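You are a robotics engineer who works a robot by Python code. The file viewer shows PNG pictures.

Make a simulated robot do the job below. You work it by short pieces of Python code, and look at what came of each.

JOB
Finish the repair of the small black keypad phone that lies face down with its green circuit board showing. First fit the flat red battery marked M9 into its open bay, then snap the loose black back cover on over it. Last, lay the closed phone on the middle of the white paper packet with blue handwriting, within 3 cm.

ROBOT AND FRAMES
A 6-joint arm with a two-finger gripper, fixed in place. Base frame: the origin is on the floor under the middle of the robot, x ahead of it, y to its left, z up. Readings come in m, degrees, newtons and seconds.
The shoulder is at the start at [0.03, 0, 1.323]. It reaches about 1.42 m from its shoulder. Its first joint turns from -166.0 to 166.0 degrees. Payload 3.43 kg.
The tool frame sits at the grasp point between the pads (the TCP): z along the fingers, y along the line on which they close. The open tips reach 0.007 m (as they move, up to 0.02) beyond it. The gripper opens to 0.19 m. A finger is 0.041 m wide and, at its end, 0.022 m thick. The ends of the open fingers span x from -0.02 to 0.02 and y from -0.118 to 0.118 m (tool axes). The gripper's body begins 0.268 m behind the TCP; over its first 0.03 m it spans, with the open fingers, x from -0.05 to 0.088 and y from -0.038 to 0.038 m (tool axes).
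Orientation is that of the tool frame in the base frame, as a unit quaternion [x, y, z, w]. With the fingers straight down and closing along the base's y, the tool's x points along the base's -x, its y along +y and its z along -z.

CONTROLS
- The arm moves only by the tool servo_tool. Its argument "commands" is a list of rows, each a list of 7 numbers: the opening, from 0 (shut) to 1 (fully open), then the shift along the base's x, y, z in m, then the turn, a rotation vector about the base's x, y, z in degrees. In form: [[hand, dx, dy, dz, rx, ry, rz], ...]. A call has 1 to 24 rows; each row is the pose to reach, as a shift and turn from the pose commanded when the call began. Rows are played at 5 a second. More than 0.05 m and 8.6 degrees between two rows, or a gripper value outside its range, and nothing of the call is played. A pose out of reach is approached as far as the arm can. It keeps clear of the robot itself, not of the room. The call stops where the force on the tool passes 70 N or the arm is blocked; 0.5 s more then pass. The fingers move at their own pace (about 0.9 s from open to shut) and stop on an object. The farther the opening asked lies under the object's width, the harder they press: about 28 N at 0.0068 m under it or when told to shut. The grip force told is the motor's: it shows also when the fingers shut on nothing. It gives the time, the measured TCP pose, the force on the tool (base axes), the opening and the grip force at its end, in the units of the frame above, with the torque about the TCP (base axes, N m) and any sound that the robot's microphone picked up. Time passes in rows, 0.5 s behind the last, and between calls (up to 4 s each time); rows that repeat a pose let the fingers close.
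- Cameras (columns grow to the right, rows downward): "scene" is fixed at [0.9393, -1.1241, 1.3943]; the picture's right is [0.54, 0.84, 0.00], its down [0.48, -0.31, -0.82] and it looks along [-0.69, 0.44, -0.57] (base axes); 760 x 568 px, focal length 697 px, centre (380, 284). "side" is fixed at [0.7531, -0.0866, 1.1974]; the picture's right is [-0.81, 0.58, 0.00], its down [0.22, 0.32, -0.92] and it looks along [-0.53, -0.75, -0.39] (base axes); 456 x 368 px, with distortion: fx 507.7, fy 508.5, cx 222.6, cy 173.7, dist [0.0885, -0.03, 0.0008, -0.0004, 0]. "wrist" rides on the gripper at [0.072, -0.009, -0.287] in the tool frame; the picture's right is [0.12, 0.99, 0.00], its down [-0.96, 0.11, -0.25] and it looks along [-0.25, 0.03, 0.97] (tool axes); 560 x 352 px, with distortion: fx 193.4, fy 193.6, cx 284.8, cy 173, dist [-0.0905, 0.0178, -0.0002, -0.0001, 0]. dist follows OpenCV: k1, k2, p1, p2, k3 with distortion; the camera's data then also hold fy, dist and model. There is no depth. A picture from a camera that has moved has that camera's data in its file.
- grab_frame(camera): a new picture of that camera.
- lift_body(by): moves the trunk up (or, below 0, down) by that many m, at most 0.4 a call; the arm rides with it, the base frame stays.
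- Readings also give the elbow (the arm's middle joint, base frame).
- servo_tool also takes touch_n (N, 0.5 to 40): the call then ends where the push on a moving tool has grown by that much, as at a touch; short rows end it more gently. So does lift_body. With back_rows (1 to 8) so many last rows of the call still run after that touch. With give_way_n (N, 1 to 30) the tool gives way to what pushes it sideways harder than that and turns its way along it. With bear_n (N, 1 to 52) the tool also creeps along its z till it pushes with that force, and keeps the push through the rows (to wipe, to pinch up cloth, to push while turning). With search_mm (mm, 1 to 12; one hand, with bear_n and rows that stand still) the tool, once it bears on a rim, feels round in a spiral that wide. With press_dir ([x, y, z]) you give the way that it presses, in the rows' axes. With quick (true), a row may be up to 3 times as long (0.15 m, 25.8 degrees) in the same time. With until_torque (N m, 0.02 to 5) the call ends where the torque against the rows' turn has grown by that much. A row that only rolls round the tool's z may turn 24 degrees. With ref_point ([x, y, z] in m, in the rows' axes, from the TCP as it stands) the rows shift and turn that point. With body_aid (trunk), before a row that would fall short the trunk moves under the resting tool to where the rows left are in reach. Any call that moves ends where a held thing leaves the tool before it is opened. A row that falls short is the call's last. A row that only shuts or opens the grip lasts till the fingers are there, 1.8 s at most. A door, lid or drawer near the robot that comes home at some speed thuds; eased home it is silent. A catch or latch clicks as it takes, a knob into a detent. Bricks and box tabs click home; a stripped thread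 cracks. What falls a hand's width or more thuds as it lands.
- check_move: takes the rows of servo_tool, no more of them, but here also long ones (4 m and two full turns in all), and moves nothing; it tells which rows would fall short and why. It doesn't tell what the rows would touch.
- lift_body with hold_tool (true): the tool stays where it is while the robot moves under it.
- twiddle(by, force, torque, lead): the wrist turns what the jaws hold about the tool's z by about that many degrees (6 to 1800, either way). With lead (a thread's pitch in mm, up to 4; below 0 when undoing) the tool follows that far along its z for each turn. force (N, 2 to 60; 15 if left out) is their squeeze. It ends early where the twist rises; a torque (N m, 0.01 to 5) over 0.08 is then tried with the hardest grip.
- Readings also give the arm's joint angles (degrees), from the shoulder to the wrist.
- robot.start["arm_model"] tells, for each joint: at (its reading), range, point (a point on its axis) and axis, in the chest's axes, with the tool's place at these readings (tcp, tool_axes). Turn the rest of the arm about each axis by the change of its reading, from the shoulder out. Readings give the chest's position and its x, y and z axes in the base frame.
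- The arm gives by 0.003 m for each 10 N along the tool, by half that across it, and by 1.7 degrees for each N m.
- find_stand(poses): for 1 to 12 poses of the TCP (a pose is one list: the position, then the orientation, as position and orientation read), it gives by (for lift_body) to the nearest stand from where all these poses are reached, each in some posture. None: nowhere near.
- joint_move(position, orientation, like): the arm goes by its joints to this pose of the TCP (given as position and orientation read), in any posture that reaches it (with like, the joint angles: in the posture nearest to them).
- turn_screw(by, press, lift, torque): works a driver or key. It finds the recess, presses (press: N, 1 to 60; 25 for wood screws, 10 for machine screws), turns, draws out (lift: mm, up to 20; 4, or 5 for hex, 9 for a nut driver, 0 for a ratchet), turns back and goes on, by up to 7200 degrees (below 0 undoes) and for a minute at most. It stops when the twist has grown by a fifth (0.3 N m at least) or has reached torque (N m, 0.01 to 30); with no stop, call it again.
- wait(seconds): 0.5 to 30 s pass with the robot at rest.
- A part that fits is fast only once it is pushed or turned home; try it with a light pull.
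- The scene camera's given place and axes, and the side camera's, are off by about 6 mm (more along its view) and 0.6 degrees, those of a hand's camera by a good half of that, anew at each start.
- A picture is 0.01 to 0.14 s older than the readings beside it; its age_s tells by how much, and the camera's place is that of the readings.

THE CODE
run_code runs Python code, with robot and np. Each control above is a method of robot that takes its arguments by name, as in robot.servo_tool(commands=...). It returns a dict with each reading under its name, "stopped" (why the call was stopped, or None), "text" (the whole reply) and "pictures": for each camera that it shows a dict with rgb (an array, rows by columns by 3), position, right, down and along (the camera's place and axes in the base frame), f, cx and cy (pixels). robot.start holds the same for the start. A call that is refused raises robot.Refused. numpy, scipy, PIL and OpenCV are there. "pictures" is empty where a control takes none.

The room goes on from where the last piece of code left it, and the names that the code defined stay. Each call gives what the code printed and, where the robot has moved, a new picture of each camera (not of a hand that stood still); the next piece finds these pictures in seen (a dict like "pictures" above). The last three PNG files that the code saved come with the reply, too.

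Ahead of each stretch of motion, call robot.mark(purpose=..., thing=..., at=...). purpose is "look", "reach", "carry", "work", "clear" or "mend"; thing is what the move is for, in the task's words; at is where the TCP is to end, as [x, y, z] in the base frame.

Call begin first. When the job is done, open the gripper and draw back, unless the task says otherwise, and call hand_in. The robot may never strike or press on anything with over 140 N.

Request:
begin()

```text
The code runs in /workdir/runs/start0.
time: 0.0
position: [0.5556, -0.4852, 1.0452]
orientation: [0.0, 1.0, 0.0, 0.0]
force: [-0.5, 0.6, 0.3]
ft_torque: [-0.03, 0.03, 0.0]
grip_width: 0.1899
grip_force: 0.1
joint angles: [42.7, 38.1, 0.0, 98.7, 0.0, 43.2, -42.6]
elbow: [0.3142, -0.2636, 1.7458]
trunk travel left (down, up): [-0.3, 0.14]
chest position: [-0.0001, -0.0006, 1.3204]
chest axes: [[1.0, -0.0004, -0.0007], [0.0004, 1.0, 0.0001], [0.0007, -0.0001, 1.0]]
at 0 s; pictures: scene, wrist, side
```

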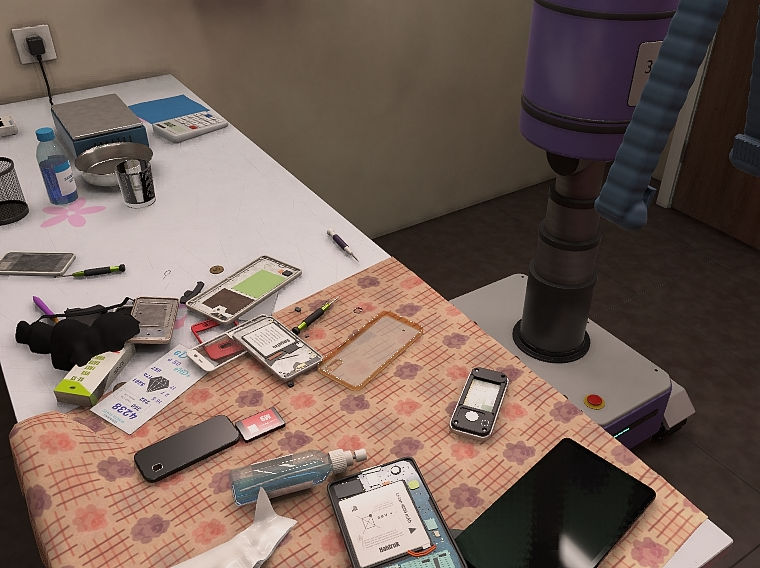

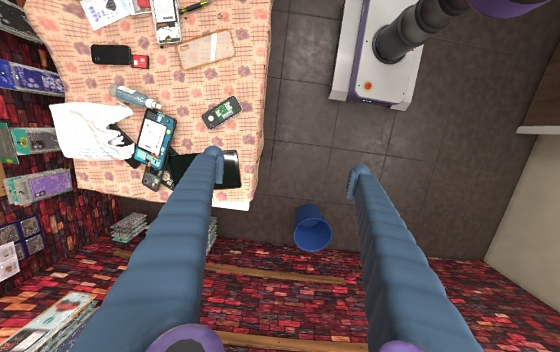

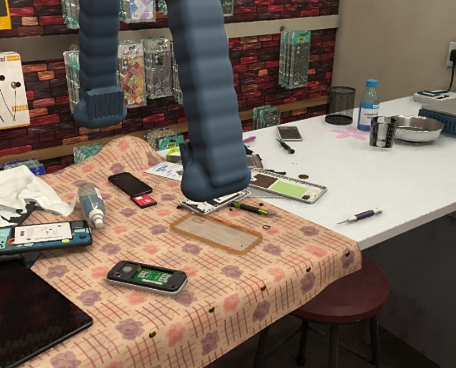

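```python
import numpy as np, cv2
from PIL import Image
st=robot.start
print(st.keys())
for k,v in st['pictures'].items():
    print(k,{a:b for a,b in v.items() if a!='rgb'})
print(st['arm_model'])
def crop(p,box,s,name):
    im=Image.fromarray(np.asarray(p['rgb']).astype(np.uint8)).crop(box)
    im=im.resize((im.width*s,im.height*s),Image.BICUBIC); im.save(name)
P0=st['pictures']
crop(P0['scene'],(420,350,540,450),8,'a.png')
crop(P0['scene'],(80,330,320,500),5,'b.png')
crop(P0['wrist'],(60,0,280,160),5,'c.png')
```

```text
dict_keys(['stopped', 'text', 'time', 'position', 'orientation', 'force', 'ft_torque', 'grip_width', 'grip_force', 'joint angles', 'elbow', 'trunk travel left (down, up)', 'chest position', 'chest axes', 'pictures', 'arm_model'])
scene {'position': array([ 0.9393, -1.1241,  1.3943]), 'right': array([0.5433, 0.8395, 0.    ]), 'down': array([ 0.4824, -0.3122, -0.8184]), 'along': array([-0.687 ,  0.4447, -0.5747]), 'f': 696.7, 'cx': 380.0, 'cy': 284.0, 'age_s': 0.097}
wrist {'position': array([ 0.4854, -0.4921,  1.3306]), 'right': array([-1.185e-01,  9.930e-01,  5.000e-04]), 'down': array([0.9625, 0.1147, 0.2455]), 'along': array([ 0.2438,  0.0296, -0.9694]), 'f': 193.4, 'cx': 284.8, 'cy': 173.0, 'fy': 193.6, 'dist': array([-0.0905,  0.0178, -0.0002, -0.0001,  0.    ]), 'model': 'radial', 'age_s': 0.03}
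side {'position': array([ 0.7531, -0.0866,  1.1974]), 'right': array([-0.8149,  0.5797,  0.    ]), 'down': array([ 0.2242,  0.3152, -0.9222]), 'along': array([-0.5346, -0.7514, -0.3868]), 'f': 507.7, 'cx': 222.6, 'cy': 173.7, 'fy': 508.5, 'dist': array([ 0.0885, -0.03  ,  0.0008, -0.0004,  0.    ]), 'model': 'radial', 'age_s': 0.114}
{'at': [42.65, 38.11, 0.0, 98.69, 0.0, 43.2, -42.63], 'range': [[-164.0, 164.0], [-84.0, 118.0], [0.0, 0.0], [2.0, 147.0], [-164.0, 164.0], [-115.0, 115.0], [-172.0, 172.0]], 'point': [[0.0292, 0.0001, -0.1765], [0.029, 0.0001, 0.0015], [0.1066, -0.0714, 0.1361], [0.3135, -0.2622, 0.4225], [0.407, -0.3483, 0.3531], [0.5544, -0.4839, 0.14], [0.5544, -0.4839, 0.07]], 'axis': [[0.0007, -0.0001, -1.0], [0.6775, 0.7355, 0.0004], [0.0, 0.0, 0.0], [0.6775, 0.7355, 0.0004], [0.5041, -0.4639, -0.7285], [0.6775, 0.7355, 0.0004], [0.0007, -0.0001, -1.0]], 'slides': [False, False, False, False, False, False, False], 'tcp': [0.5547, -0.4839, -0.275], 'tool_axes': [[-1.0, 0.0003, -0.0007], [0.0003, 1.0, -0.0001], [0.0007, -0.0001, -1.0]]}
at 0 s; pictures: a.png, b.png, c.png
```

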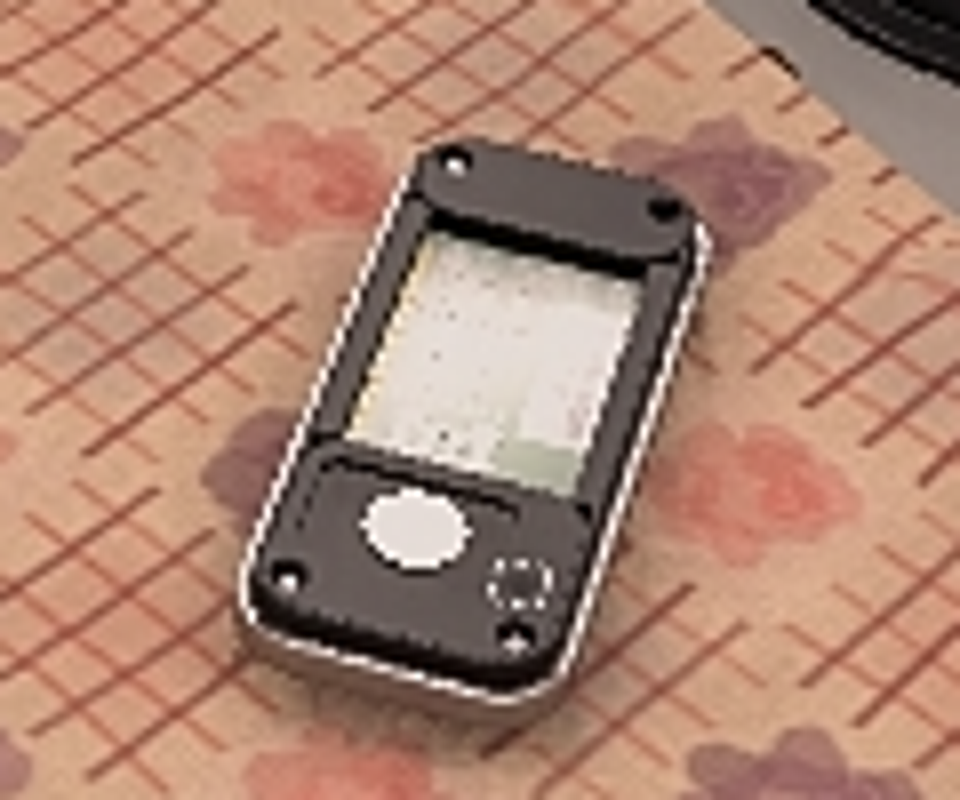

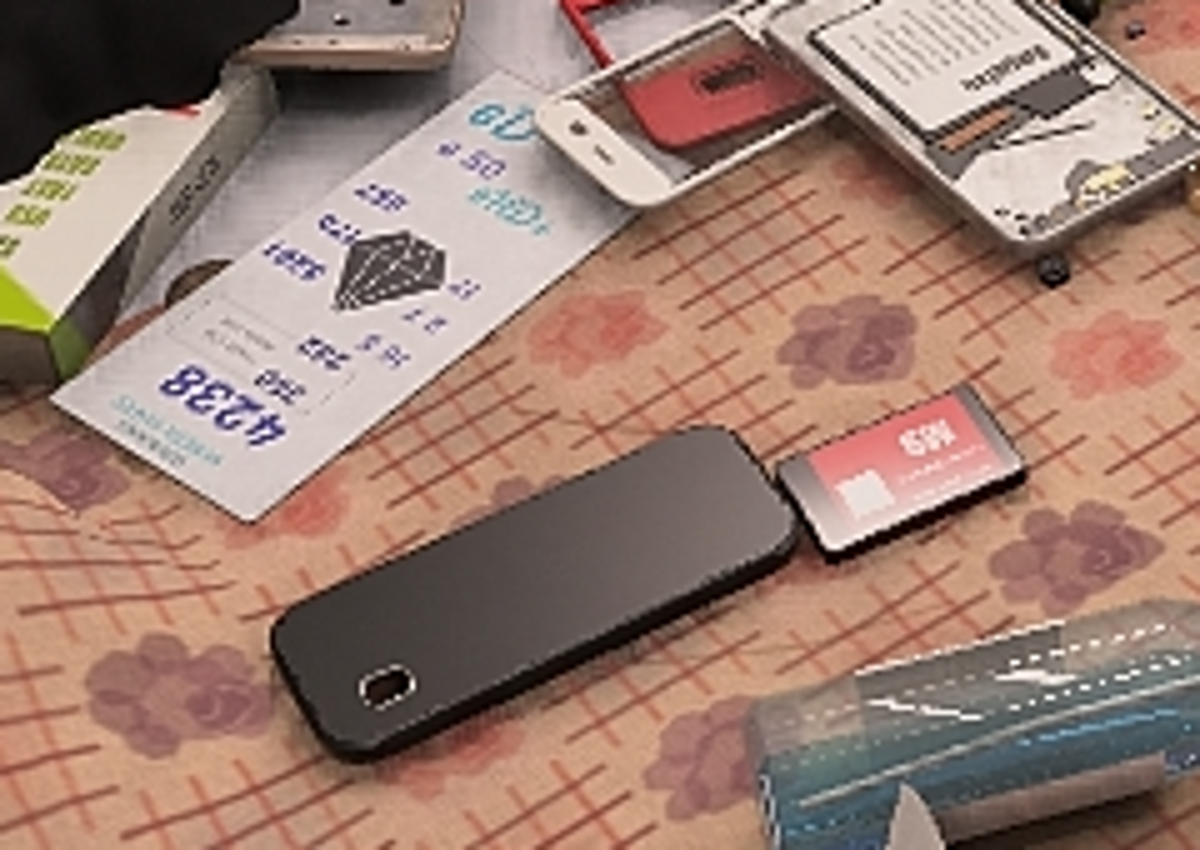

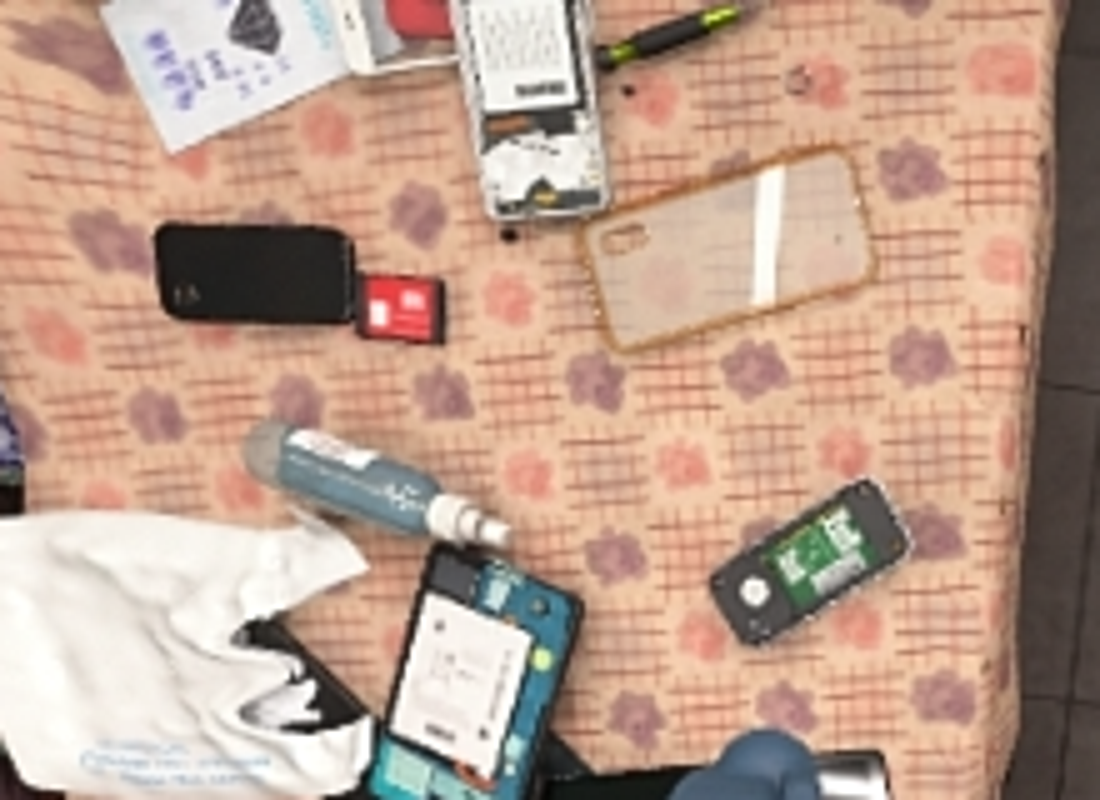

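```python
from scipy.spatial.transform import Rotation as Rot
from scipy.optimize import least_squares
def K(p): return np.array([[p['f'],0,p['cx']],[0,p.get('fy',p['f']),p['cy']],[0,0,1.]])
def D(p): return np.array(p.get('dist',np.zeros(5)),float)
def RC(p):
    R=np.array([p['right'],p['down'],p['along']],float)
    u,s,vt=np.linalg.svd(R); return u@vt
def ray(p,uv):
    n=cv2.undistortPointsIter(np.array([[uv]],float),K(p),D(p),None,None,(cv2.TERM_CRITERIA_COUNT|cv2.TERM_CRITERIA_EPS,100,1e-10))[0,0]
    d=RC(p).T@np.array([n[0],n[1],1.]); return d/np.linalg.norm(d)
def onz(p,uv,z):
    d=ray(p,uv); o=np.array(p['position']); return o+d*(z-o[2])/d[2]
def proj(p,X):
    X=np.atleast_2d(np.array(X,float)); c=(X-np.array(p['position']))@RC(p).T
    uv,_=cv2.projectPoints(c,np.zeros(3),np.zeros(3),K(p),D(p)); return uv[:,0]
def tri(obs):
    A=np.zeros((3,3));b=np.zeros(3)
    for p,uv in obs:
        d=ray(p,uv);M=np.eye(3)-np.outer(d,d);A+=M;b+=M@np.array(p['position'])
    X=np.linalg.solve(A,b); return X,[np.round(proj(p,X)[0]-uv,1) for p,uv in obs]
crop(P0['side'],(90,240,210,310),9,'a.png')
crop(P0['side'],(90,140,280,260),6,'b.png')
crop(P0['wrist'],(190,85,255,140),15,'c.png')
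```

```text
at 0 s; pictures: a.png, b.png, c.png
```

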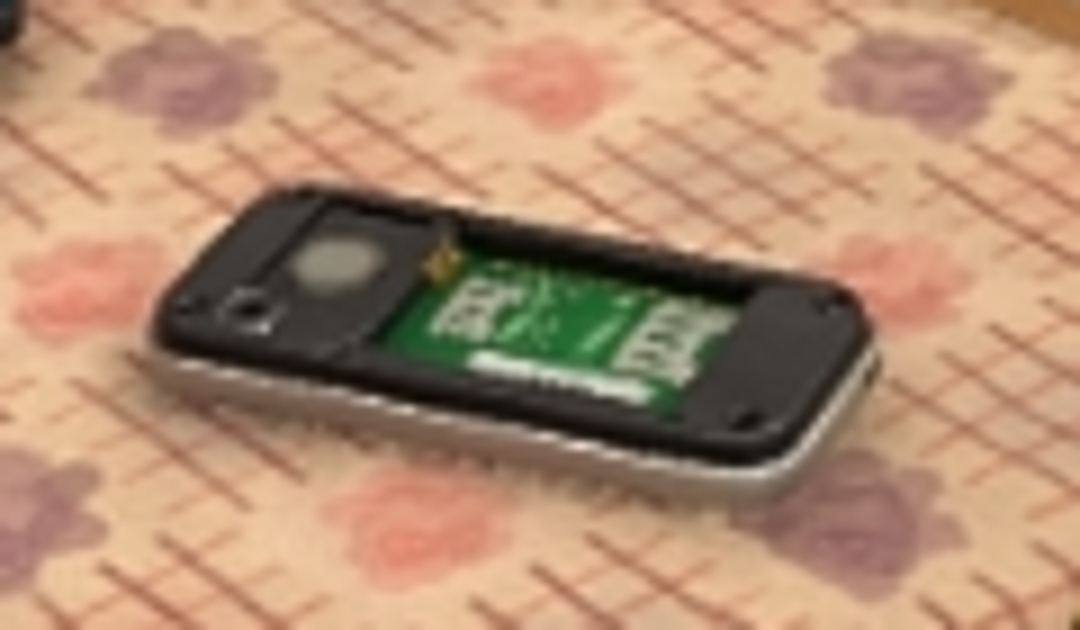

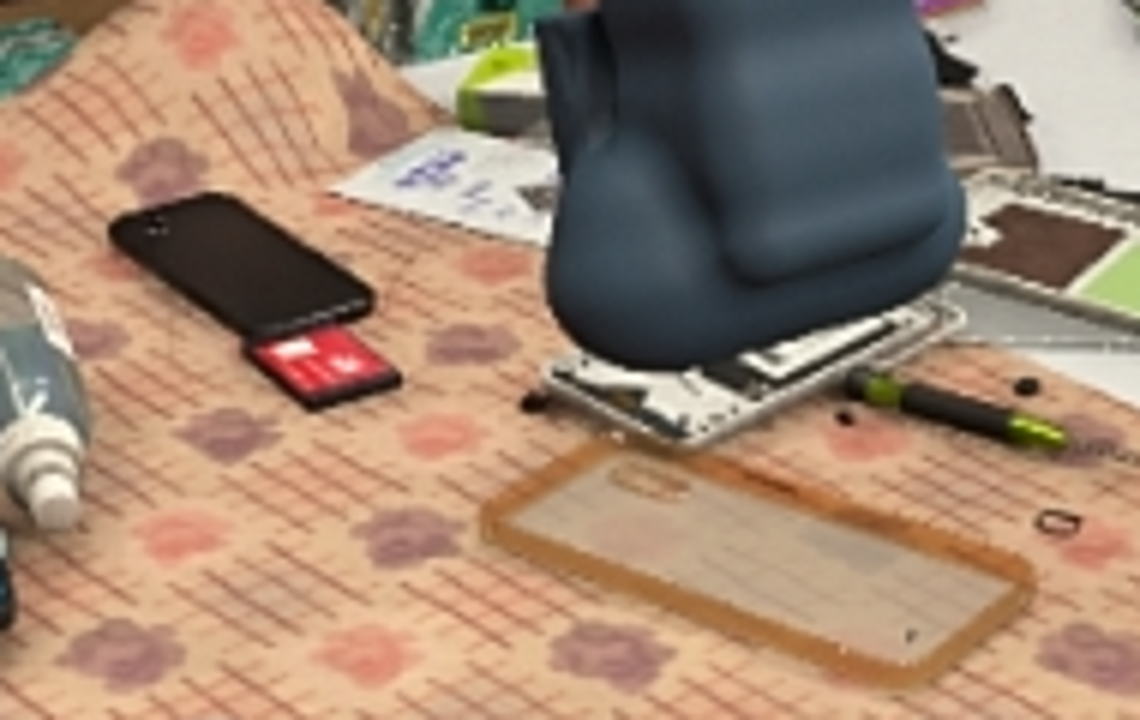

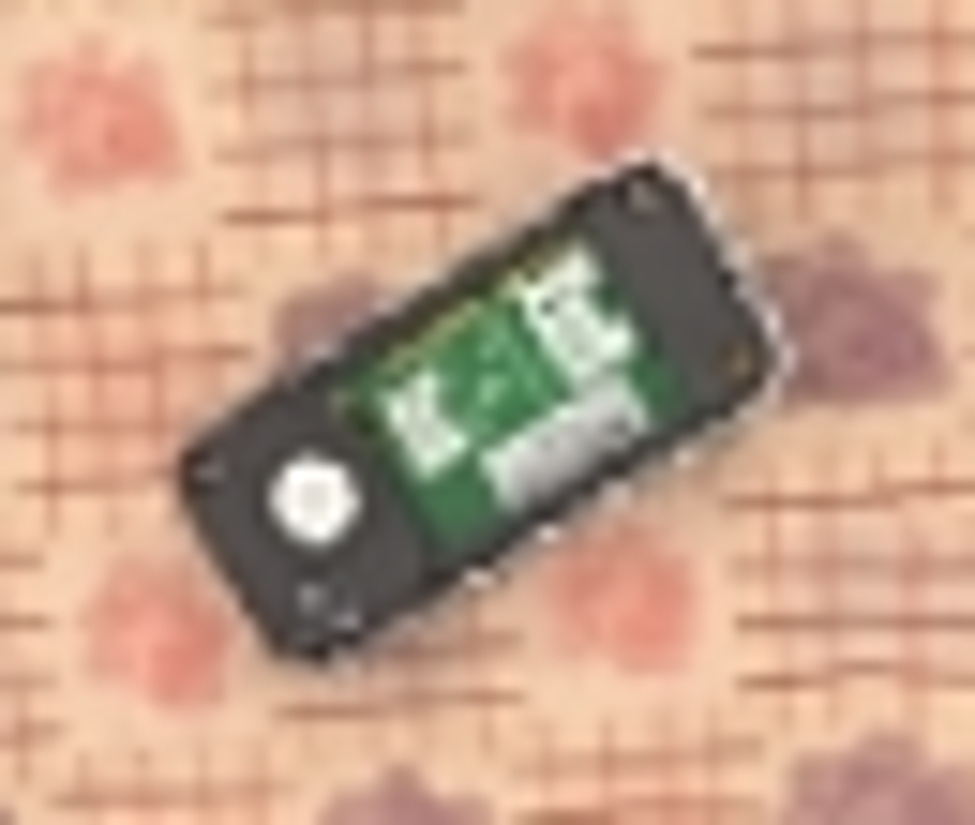

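```python
S,W,Sd=P0['scene'],P0['wrist'],P0['side']
def c(box,s,u,v): return np.array([box[0]+u/s,box[1]+v/s])
sa=lambda u,v:c((420,350),8,u,v); sb=lambda u,v:c((80,330),5,u,v)
da=lambda u,v:c((90,240),9,u,v); db=lambda u,v:c((90,140),6,u,v)
wa=lambda u,v:c((190,85),15,u,v); wb=lambda u,v:c((60,0),5,u,v)
pts={
'speaker':[(S,sa(416,528)),(Sd,da(338,262)),(W,wa(314,498))],
'cam':[(S,sa(519,586)),(Sd,da(247,309)),(W,wa(328,603))],
'screwBL':[(S,sa(455,160)),(Sd,da(835,301)),(W,wa(635,192))],
'screwBR':[(S,sa(664,207)),(Sd,da(748,418)),(W,wa(738,357))],
'flowerA':[(S,sa(298,183)),(Sd,da(895,280)),(W,wa(582,85))],
'flowerB':[(S,sa(756,492)),(Sd,da(420,522)),(W,wa(622,598))],
'batlabel':[(S,sb(864,494)),(Sd,db(292,347)),(W,wb(379,312))],
'batc1':[(S,sb(966,383)),(Sd,db(401,374)),(W,wb(445,279))],
'batc2':[(S,sb(1027,468)),(Sd,db(313,401)),(W,wb(445,345))],
'covcam':[(S,sb(388,686)),(Sd,db(156,225)),(W,wb(187,295))],
'pktcorner':[(S,sb(249,522)),(Sd,db(330,191)),(W,wb(171,154))],
'flowerC':[(S,sb(848,341)),(Sd,db(472,344)),(W,wb(419,213))],
'flowerD':[(S,sb(1115,353)),(Sd,db(441,434)),(W,wb(511,295))],
'flowerE':[(S,sb(1073,555)),(Sd,db(228,435)),(W,wb(443,393))],
}
for k,o in pts.items():
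    X,r=tri(o); print(k,np.round(X,4),r)
```

```text
speaker [ 0.4917 -0.7007  0.7704] [array([-0.5,  0.5]), array([-0.3, -0.8]), array([0.6, 0. ])]
cam [ 0.5105 -0.6962  0.7715] [array([-0.5,  0.7]), array([-0.7, -1. ]), array([ 0.8, -0.1])]
screwBL [ 0.4304 -0.6428  0.7704] [array([-0.5,  0.7]), array([-0.3, -1. ]), array([0.7, 0.1])]
screwBR [ 0.4583 -0.6218  0.7711] [array([-0.5,  0.7]), array([ 0.1, -1. ]), array([0.5, 0.2])]
flowerA [ 0.4101 -0.6582  0.7577] [array([-0.2,  0.5]), array([-0.6, -0.6]), array([ 0.5, -0.2])]
flowerB [ 0.5055 -0.6435  0.7587] [array([-1.2,  0.3]), array([-0.1, -0.8]), array([0.7, 0.4])]
batlabel [ 0.3572 -0.9321  0.7614] [array([-0.1,  0.6]), array([-0. , -0.6]), array([0.4, 0. ])]
batc1 [ 0.3365 -0.8941  0.7603] [array([0.4, 0.9]), array([ 0.2, -0.5]), array([ 0. , -0.1])]
batc2 [ 0.3703 -0.8938  0.76  ] [array([0.5, 0.7]), array([-0.6, -0.3]), array([ 0.2, -0.6])]
covcam [ 0.3545 -1.0485  0.7637] [array([0.3, 0.5]), array([-0.9, -0.4]), array([ 0.4, -0.7])]
pktcorner [ 0.2791 -1.0598  0.7555] [array([0.2, 0.7]), array([-0.8, -0.5]), array([ 0.5, -0.6])]
flowerC [ 0.3011 -0.9117  0.7553] [array([0. , 0.9]), array([-0.2, -0.8]), array([ 0.6, -0.1])]
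flowerD [ 0.3426 -0.8563  0.7563] [array([-0.3,  0.6]), array([ 0.4, -0.7]), array([0.3, 0.4])]
flowerE [ 0.3977 -0.8967  0.7559] [array([-0.3,  0.7]), array([-0. , -0.8]), array([0.6, 0.1])]
at 0 s; pictures: none, as the robot has not moved
```

```python
def topdown(p,x0,x1,y0,y1,z,res,interp=cv2.INTER_CUBIC):
    # image: columns = +y, rows = +x
    xs=np.arange(x0,x1,res)+res/2; ys=np.arange(y0,y1,res)+res/2
    XX,YY=np.meshgrid(xs,ys,indexing='ij')
    Pw=np.stack([XX.ravel(),YY.ravel(),np.full(XX.size,z)],1)
    cc=(Pw-np.array(p['position']))@RC(p).T
    xn=cc[:,0]/cc[:,2]; yn=cc[:,1]/cc[:,2]; k=D(p); r2=xn*xn+yn*yn
    rad=1+k[0]*r2+k[1]*r2*r2+k[4]*r2**3
    xd=xn*rad+2*k[2]*xn*yn+k[3]*(r2+2*xn*xn); yd=yn*rad+k[2]*(r2+2*yn*yn)+2*k[3]*xn*yn
    Km=K(p); u=Km[0,0]*xd+Km[0,2]-0.5; v=Km[1,1]*yd+Km[1,2]-0.5
    return cv2.remap(np.asarray(p['rgb']).astype(np.uint8),u.reshape(XX.shape).astype(np.float32),v.reshape(XX.shape).astype(np.float32),interp)
def grid(im,x0,y0,res,step=0.05):
    im=im.copy()
    for x in np.arange(np.ceil(x0/step)*step,x0+im.shape[0]*res,step):
        r=int(round((x-x0)/res)); cv2.line(im,(0,r),(im.shape[1],r),(0,255,255),1); cv2.putText(im,'%.2f'%x,(2,r-2),0,0.45,(0,0,255),1)
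    for y in np.arange(np.ceil(y0/step)*step,y0+im.shape[1]*res,step):
        r=int(round((y-y0)/res)); cv2.line(im,(r,0),(r,im.shape[0]),(0,255,255),1); cv2.putText(im,'%.2f'%y,(r+2,12),0,0.45,(0,0,255),1)
    return im
for nm,p in (('a',S),('b',W),('c',Sd)):
    Image.fromarray(grid(topdown(p,0.08,0.62,-1.2,-0.55,0.757,0.0005),0.08,-1.2,0.0005)).save(nm+'.png')
```

```text
at 0 s; pictures: a.png, b.png, c.png
```

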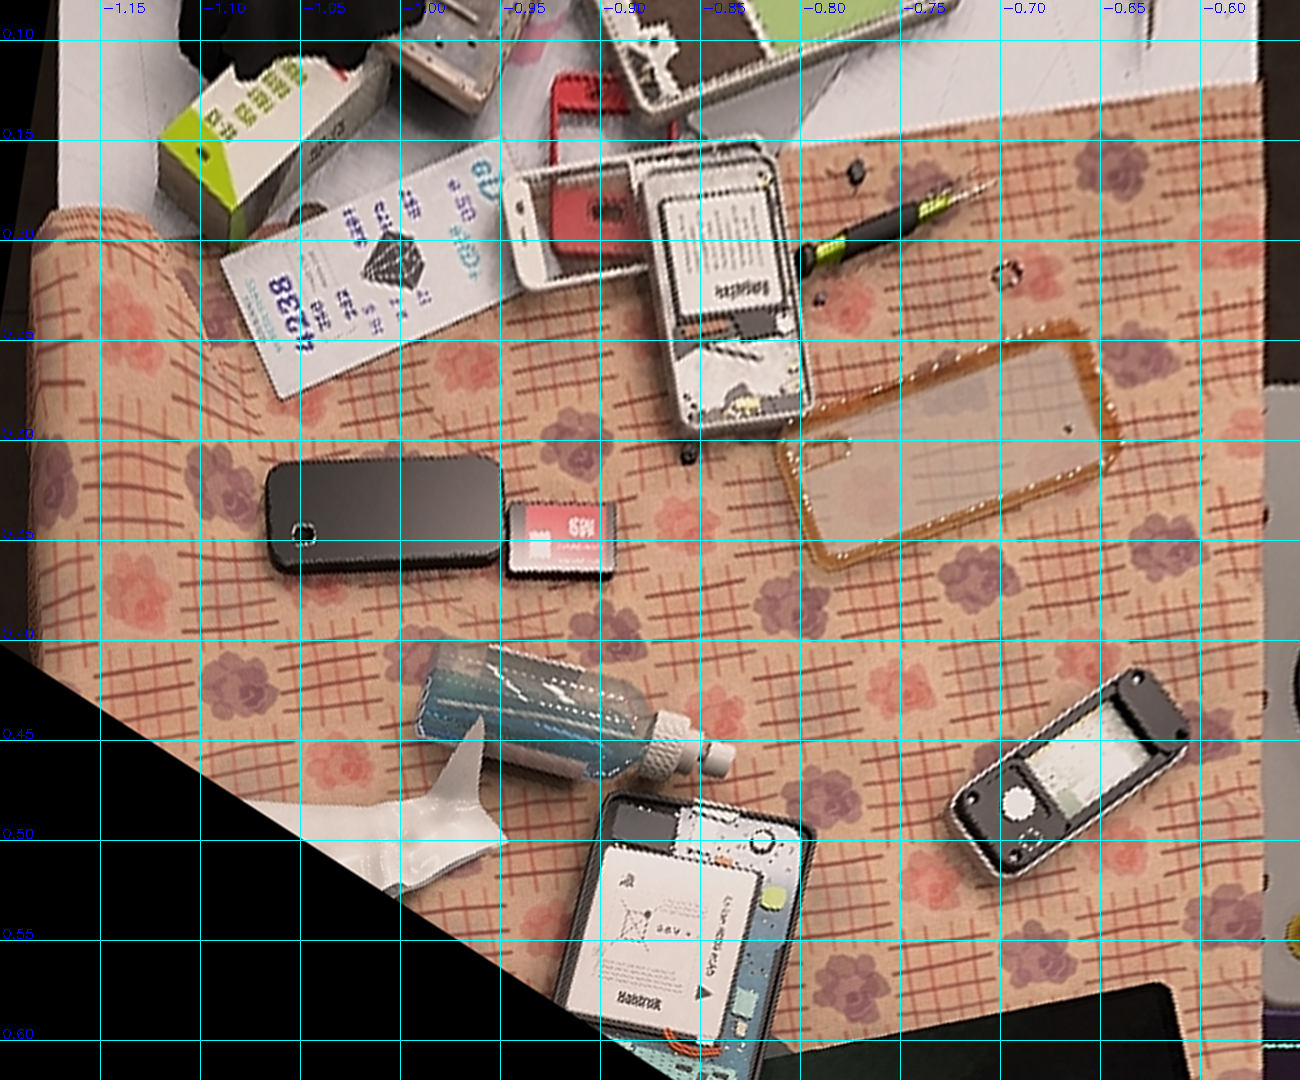

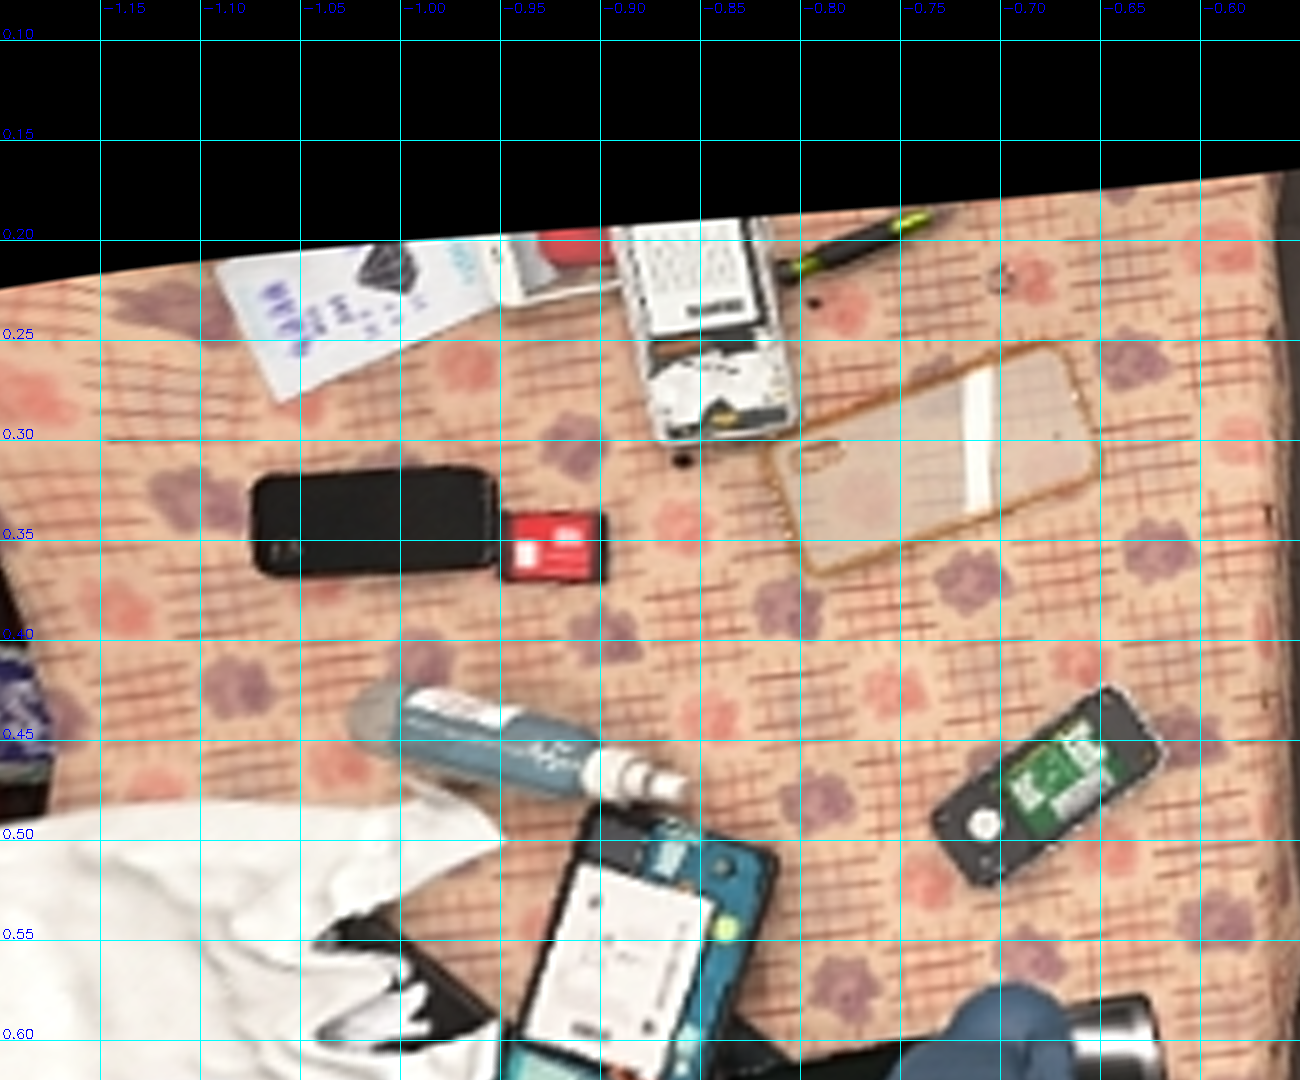

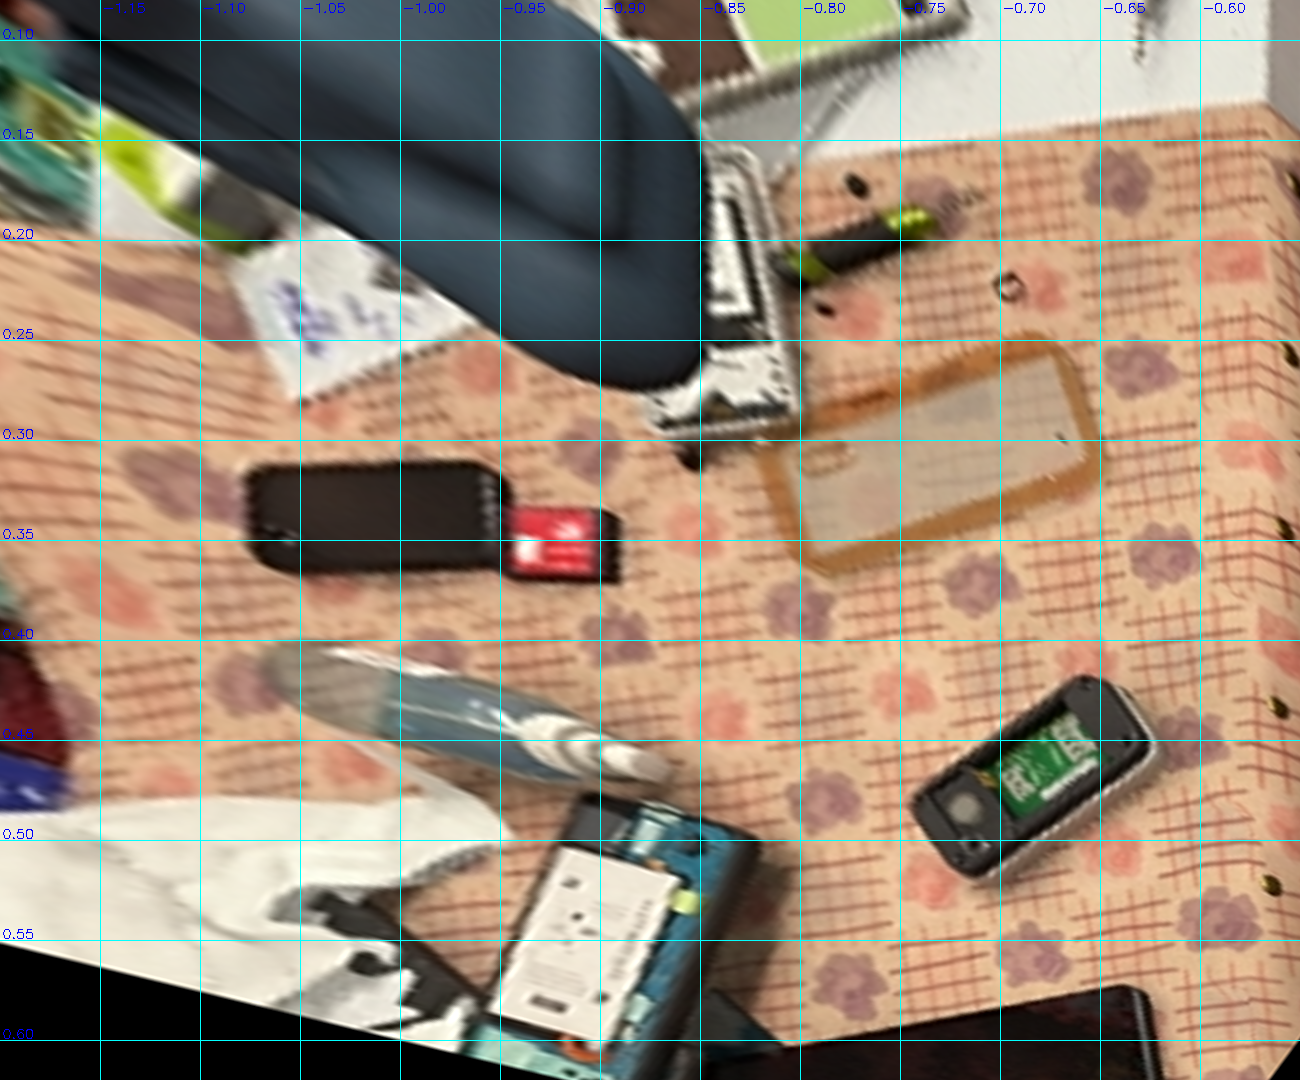

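```python
crop(P0['side'],(60,60,270,220),6,'a.png')
crop(P0['scene'],(580,110,760,240),6,'b.png')
crop(P0['scene'],(225,398,295,450),16,'c.png')
tcp=np.array(st['position'])
for p in (Sd,S,W):
    print(np.round(proj(p,[tcp+[sx*0.02,sy*0.095,-0.007] for sy in(-1,1) for sx in(-1,1)]),1))
```

```text
[[121.4 120.2]
 [ 85.4 126.6]
 [224.1 176.6]
 [181.2 188.7]]
[[608.4 213.6]
 [639.1 230.1]
 [722.  169.8]
 [753.4 183. ]]
[[223.7 151. ]
 [222.6 176.1]
 [345.8 165.4]
 [341.  189.6]]
at 0 s; pictures: a.png, b.png, c.png
```

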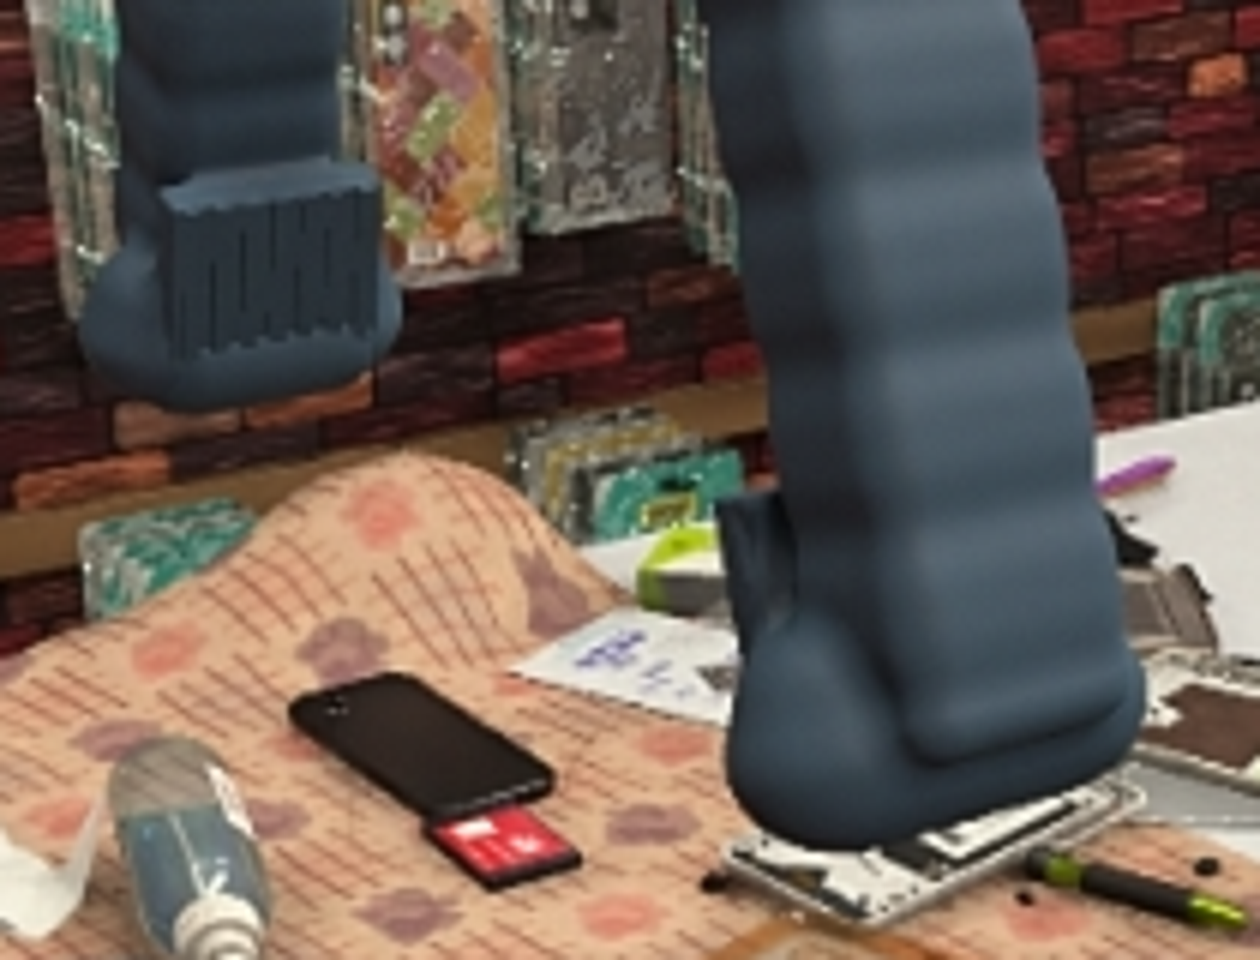

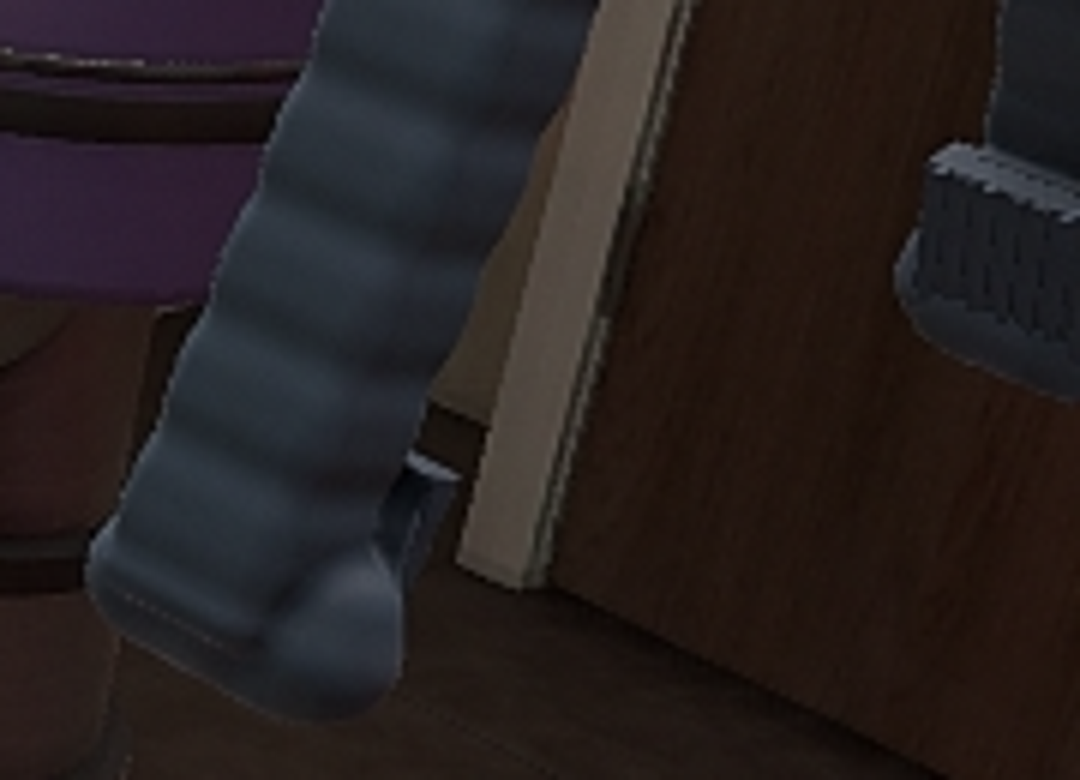

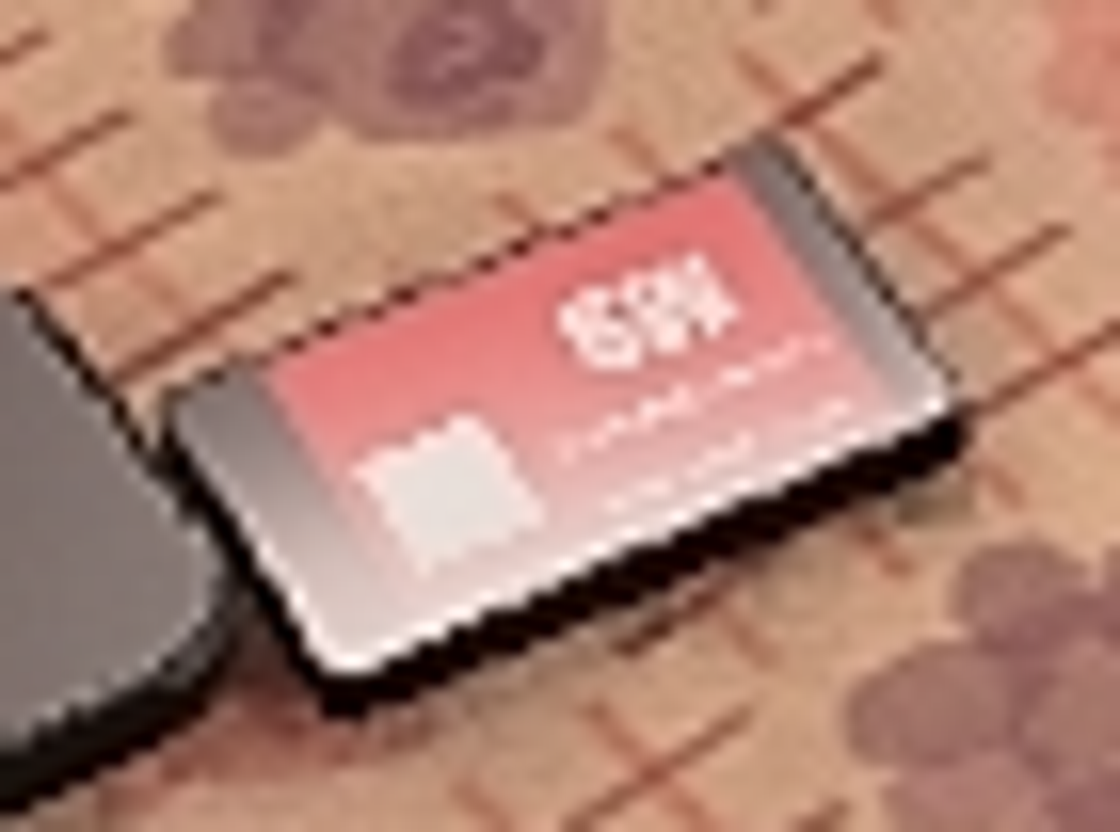

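```python
R0=Rot.from_quat([0,1,0,0])
def Rt(yaw): return Rot.from_euler('z',yaw,degrees=True)*R0
def pose(p,yaw): return list(map(float,p))+list(map(float,Rt(yaw).as_quat()))
print(robot.find_stand(poses=[pose([0.353,-0.92,0.775],-90),pose([0.468,-0.665,0.78],-55),pose([0.338,-1.01,0.775],-88),pose([0.22,-1.01,0.775],-67),pose([0.22,-1.01,0.85],-67)])['text'])
d=np.array([0.353,-0.92,0.78])-tcp
print(robot.check_move(commands=[[0.27,*(d*0.5),0,0,-45],[0.27,*d,0,0,-90]])['text'])
```

```text
by: None
every row is in reach
at 0 s; pictures: scene, wrist, side
```

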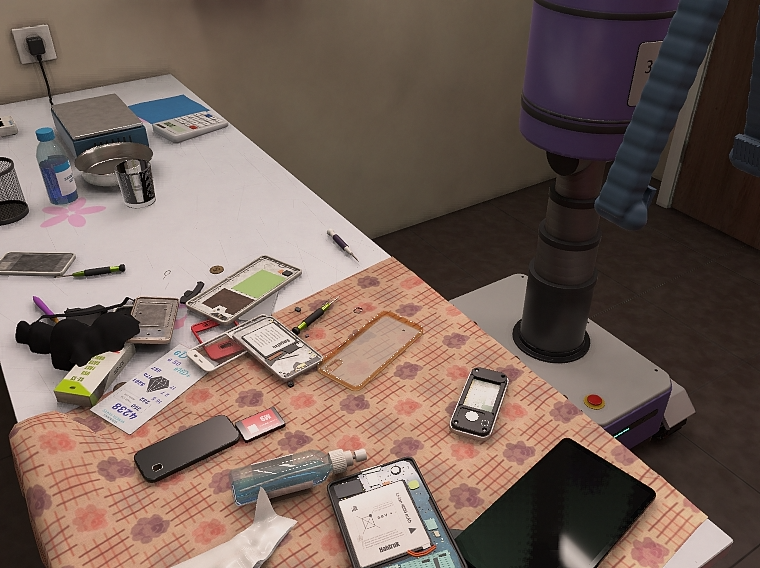

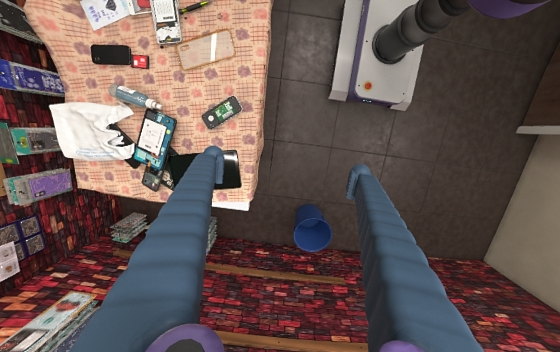

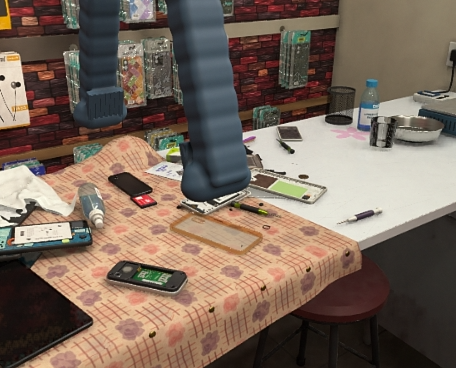

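```python
L=[([0.353,-0.92,0.775],-90),([0.468,-0.665,0.78],-55),([0.338,-1.01,0.775],-88),([0.338,-1.01,0.83],-88),([0.22,-1.01,0.775],-67),([0.22,-1.01,0.85],-67)]
for p,y in L:
    d=np.array(p)-tcp
    print(p,robot.find_stand(poses=[pose(p,y)])['text'],'|',robot.check_move(commands=[[0.27,*(d*0.5),0,0,y/2],[0.27,*d,0,0,y]])['text'])
```

```text
[0.353, -0.92, 0.775] by: None | every row is in reach
[0.468, -0.665, 0.78] by: 0.0 | every row is in reach
[0.338, -1.01, 0.775] by: None | would fall short: row 2 (row 2: the arm is stretched; short by 0.079 m and 11.0 degrees; no clear posture reaches the last pose from here; it does with the tool turned by [-20.0, -22.0, 0.0] degrees about the base axes; with body_aid the robot looks for a place from which the rows are in reach)
[0.338, -1.01, 0.83] by: None | would fall short: row 2 (row 2: the arm is stretched; short by 0.072 m and 10.0 degrees; no clear posture reaches the last pose from here; it does with the tool turned by [-20.0, -22.0, 0.0] degrees about the base axes; with body_aid the robot looks for a place from which the rows are in reach)
[0.22, -1.01, 0.775] by: None | would fall short: row 2 (row 2: the arm is stretched; short by 0.042 m and 4.0 degrees; no clear posture reaches the last pose from here; it does with the tool turned by [-14.0, -6.0, 0.0] degrees about the base axes; with body_aid the robot looks for a place from which the rows are in reach)
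[0.22, -1.01, 0.85] by: None | would fall short: row 2 (row 2: the arm is stretched; short by 0.032 m and 3.0 degrees; no clear posture reaches the last pose from here; it does with the tool turned by [-14.0, -6.0, 0.0] degrees about the base axes; with body_aid the robot looks for a place from which the rows are in reach)
at 0 s; pictures: scene, wrist, side
```

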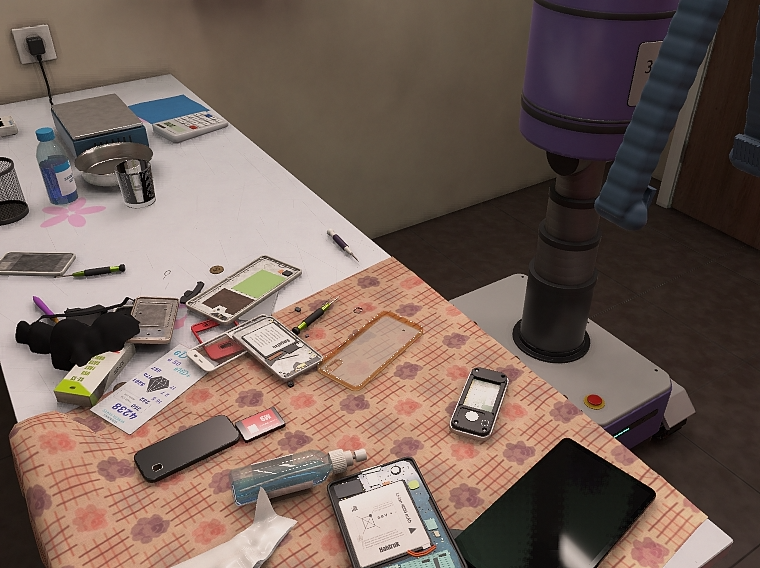

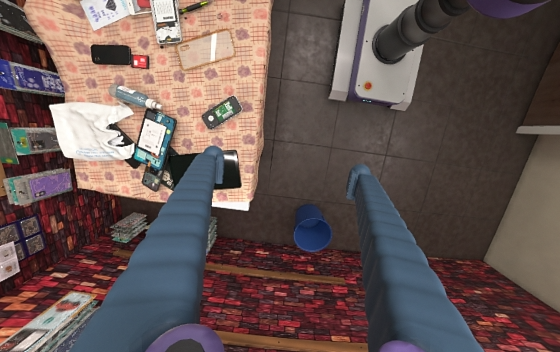

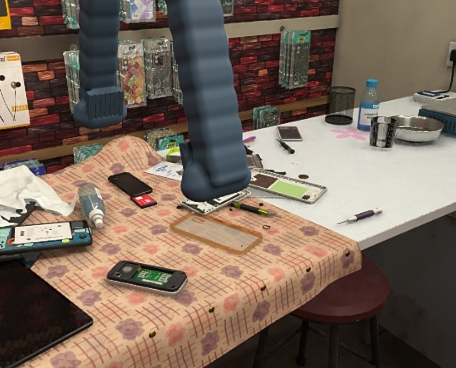

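```python
from scipy.spatial.transform import Slerp
from scipy.interpolate import CubicSpline, PchipInterpolator
cmd={'p':tcp.copy(),'R':Rot.from_quat(st['orientation']),'h':1.0}
LOG=[]
def rows_to(way,hand=None,n=None,vmax=0.04,wmax=7.0,hand_frac=0.8,ease=True):
    # way: list of (p,R); smooth path through them from the commanded pose
    Ps=np.array([cmd['p']]+[np.array(w[0],float) for w in way])
    Rs=[cmd['R']]+[w[1] for w in way]
    rv=np.array([(r*cmd['R'].inv()).as_rotvec(degrees=True) for r in Rs])
    seg=np.maximum(np.linalg.norm(np.diff(Ps,axis=0),axis=1)/vmax,np.linalg.norm(np.diff(rv,axis=0),axis=1)/wmax)+1e-6
    s=np.r_[0,np.cumsum(seg)]
    if n is None: n=int(min(24,max(2,np.ceil(s[-1]*(1.45 if ease else 1))+1)))
    t=np.arange(1,n+1)/n
    u=(0.75*(3*t**2-2*t**3)+0.25*t) if ease else t
    f=PchipInterpolator(s,np.c_[Ps-cmd['p'],rv]) if len(way)>1 else (lambda x:np.outer(x/s[-1],np.r_[Ps[1]-cmd['p'],rv[1]]))
    Q=f(u*s[-1])
    h1=cmd['h'] if hand is None else hand
    H=cmd['h']+(h1-cmd['h'])*np.clip(t/hand_frac,0,1)
    return [[float(h),*map(float,q)] for h,q in zip(H,Q)]
def play(rows,**kw):
    r=robot.servo_tool(commands=rows,**kw)
    if r['stopped']:
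        cmd['p']=np.array(r['position']); cmd['R']=Rot.from_quat(r['orientation'])
    else:
        cmd['p']=cmd['p']+np.array(rows[-1][1:4]); cmd['R']=Rot.from_rotvec(rows[-1][4:7],degrees=True)*cmd['R']
    cmd['h']=rows[-1][0]
    LOG.append(r); print(r['text']); print('cmd',np.round(cmd['p'],4),'n rows',len(rows))
    return r
def go(way,hand=None,n=None,servo={},**kw): return play(rows_to(way,hand,n,**kw),**servo)
SHOTS=[]
def shots(r,tag):
    pics={k:robot.grab_frame(camera=k)['pictures'][k] for k in ('scene','wrist','side')}
    SHOTS.append(dict(tag=tag,p=np.array(r['position']),R=Rot.from_quat(r['orientation']),w=r['grip_width'],pics=pics)); return pics
SHOTS.append(dict(tag='start',p=tcp.copy(),R=Rot.from_quat(st['orientation']),w=st['grip_width'],pics=P0))
robot.mark(purpose='reach',thing='flat red battery marked M9',at=[0.353,-0.920,0.778])
r=go([([0.462,-0.69,0.89],Rt(-42))],hand=0.05/0.19)
P1=shots(r,'mid')
```

```text
time: 3.4
position: [0.4615, -0.6882, 0.8902]
orientation: [0.359, 0.933, 0.0, 0.001]
force: [-0.8, -0.2, -0.2]
ft_torque: [0.0, 0.0, 0.01]
grip_width: 0.0504
grip_force: 0.0
joint angles: [58.0, 56.0, 0.0, 83.4, 0.1, 40.5, -16.0]
elbow: [0.2939, -0.4226, 1.6038]
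joints allow a turn about the tool's z of: [180.0, -150.0]
trunk travel left (down, up): [-0.3, 0.14]
chest position: [-0.0004, -0.0006, 1.3204]
chest axes: [[1.0, -0.0003, -0.0005], [0.0003, 1.0, 0.0], [0.0005, 0.0, 1.0]]
cmd [ 0.462 -0.69   0.89 ] n rows 11
at 3 s; pictures: scene, wrist, side
```

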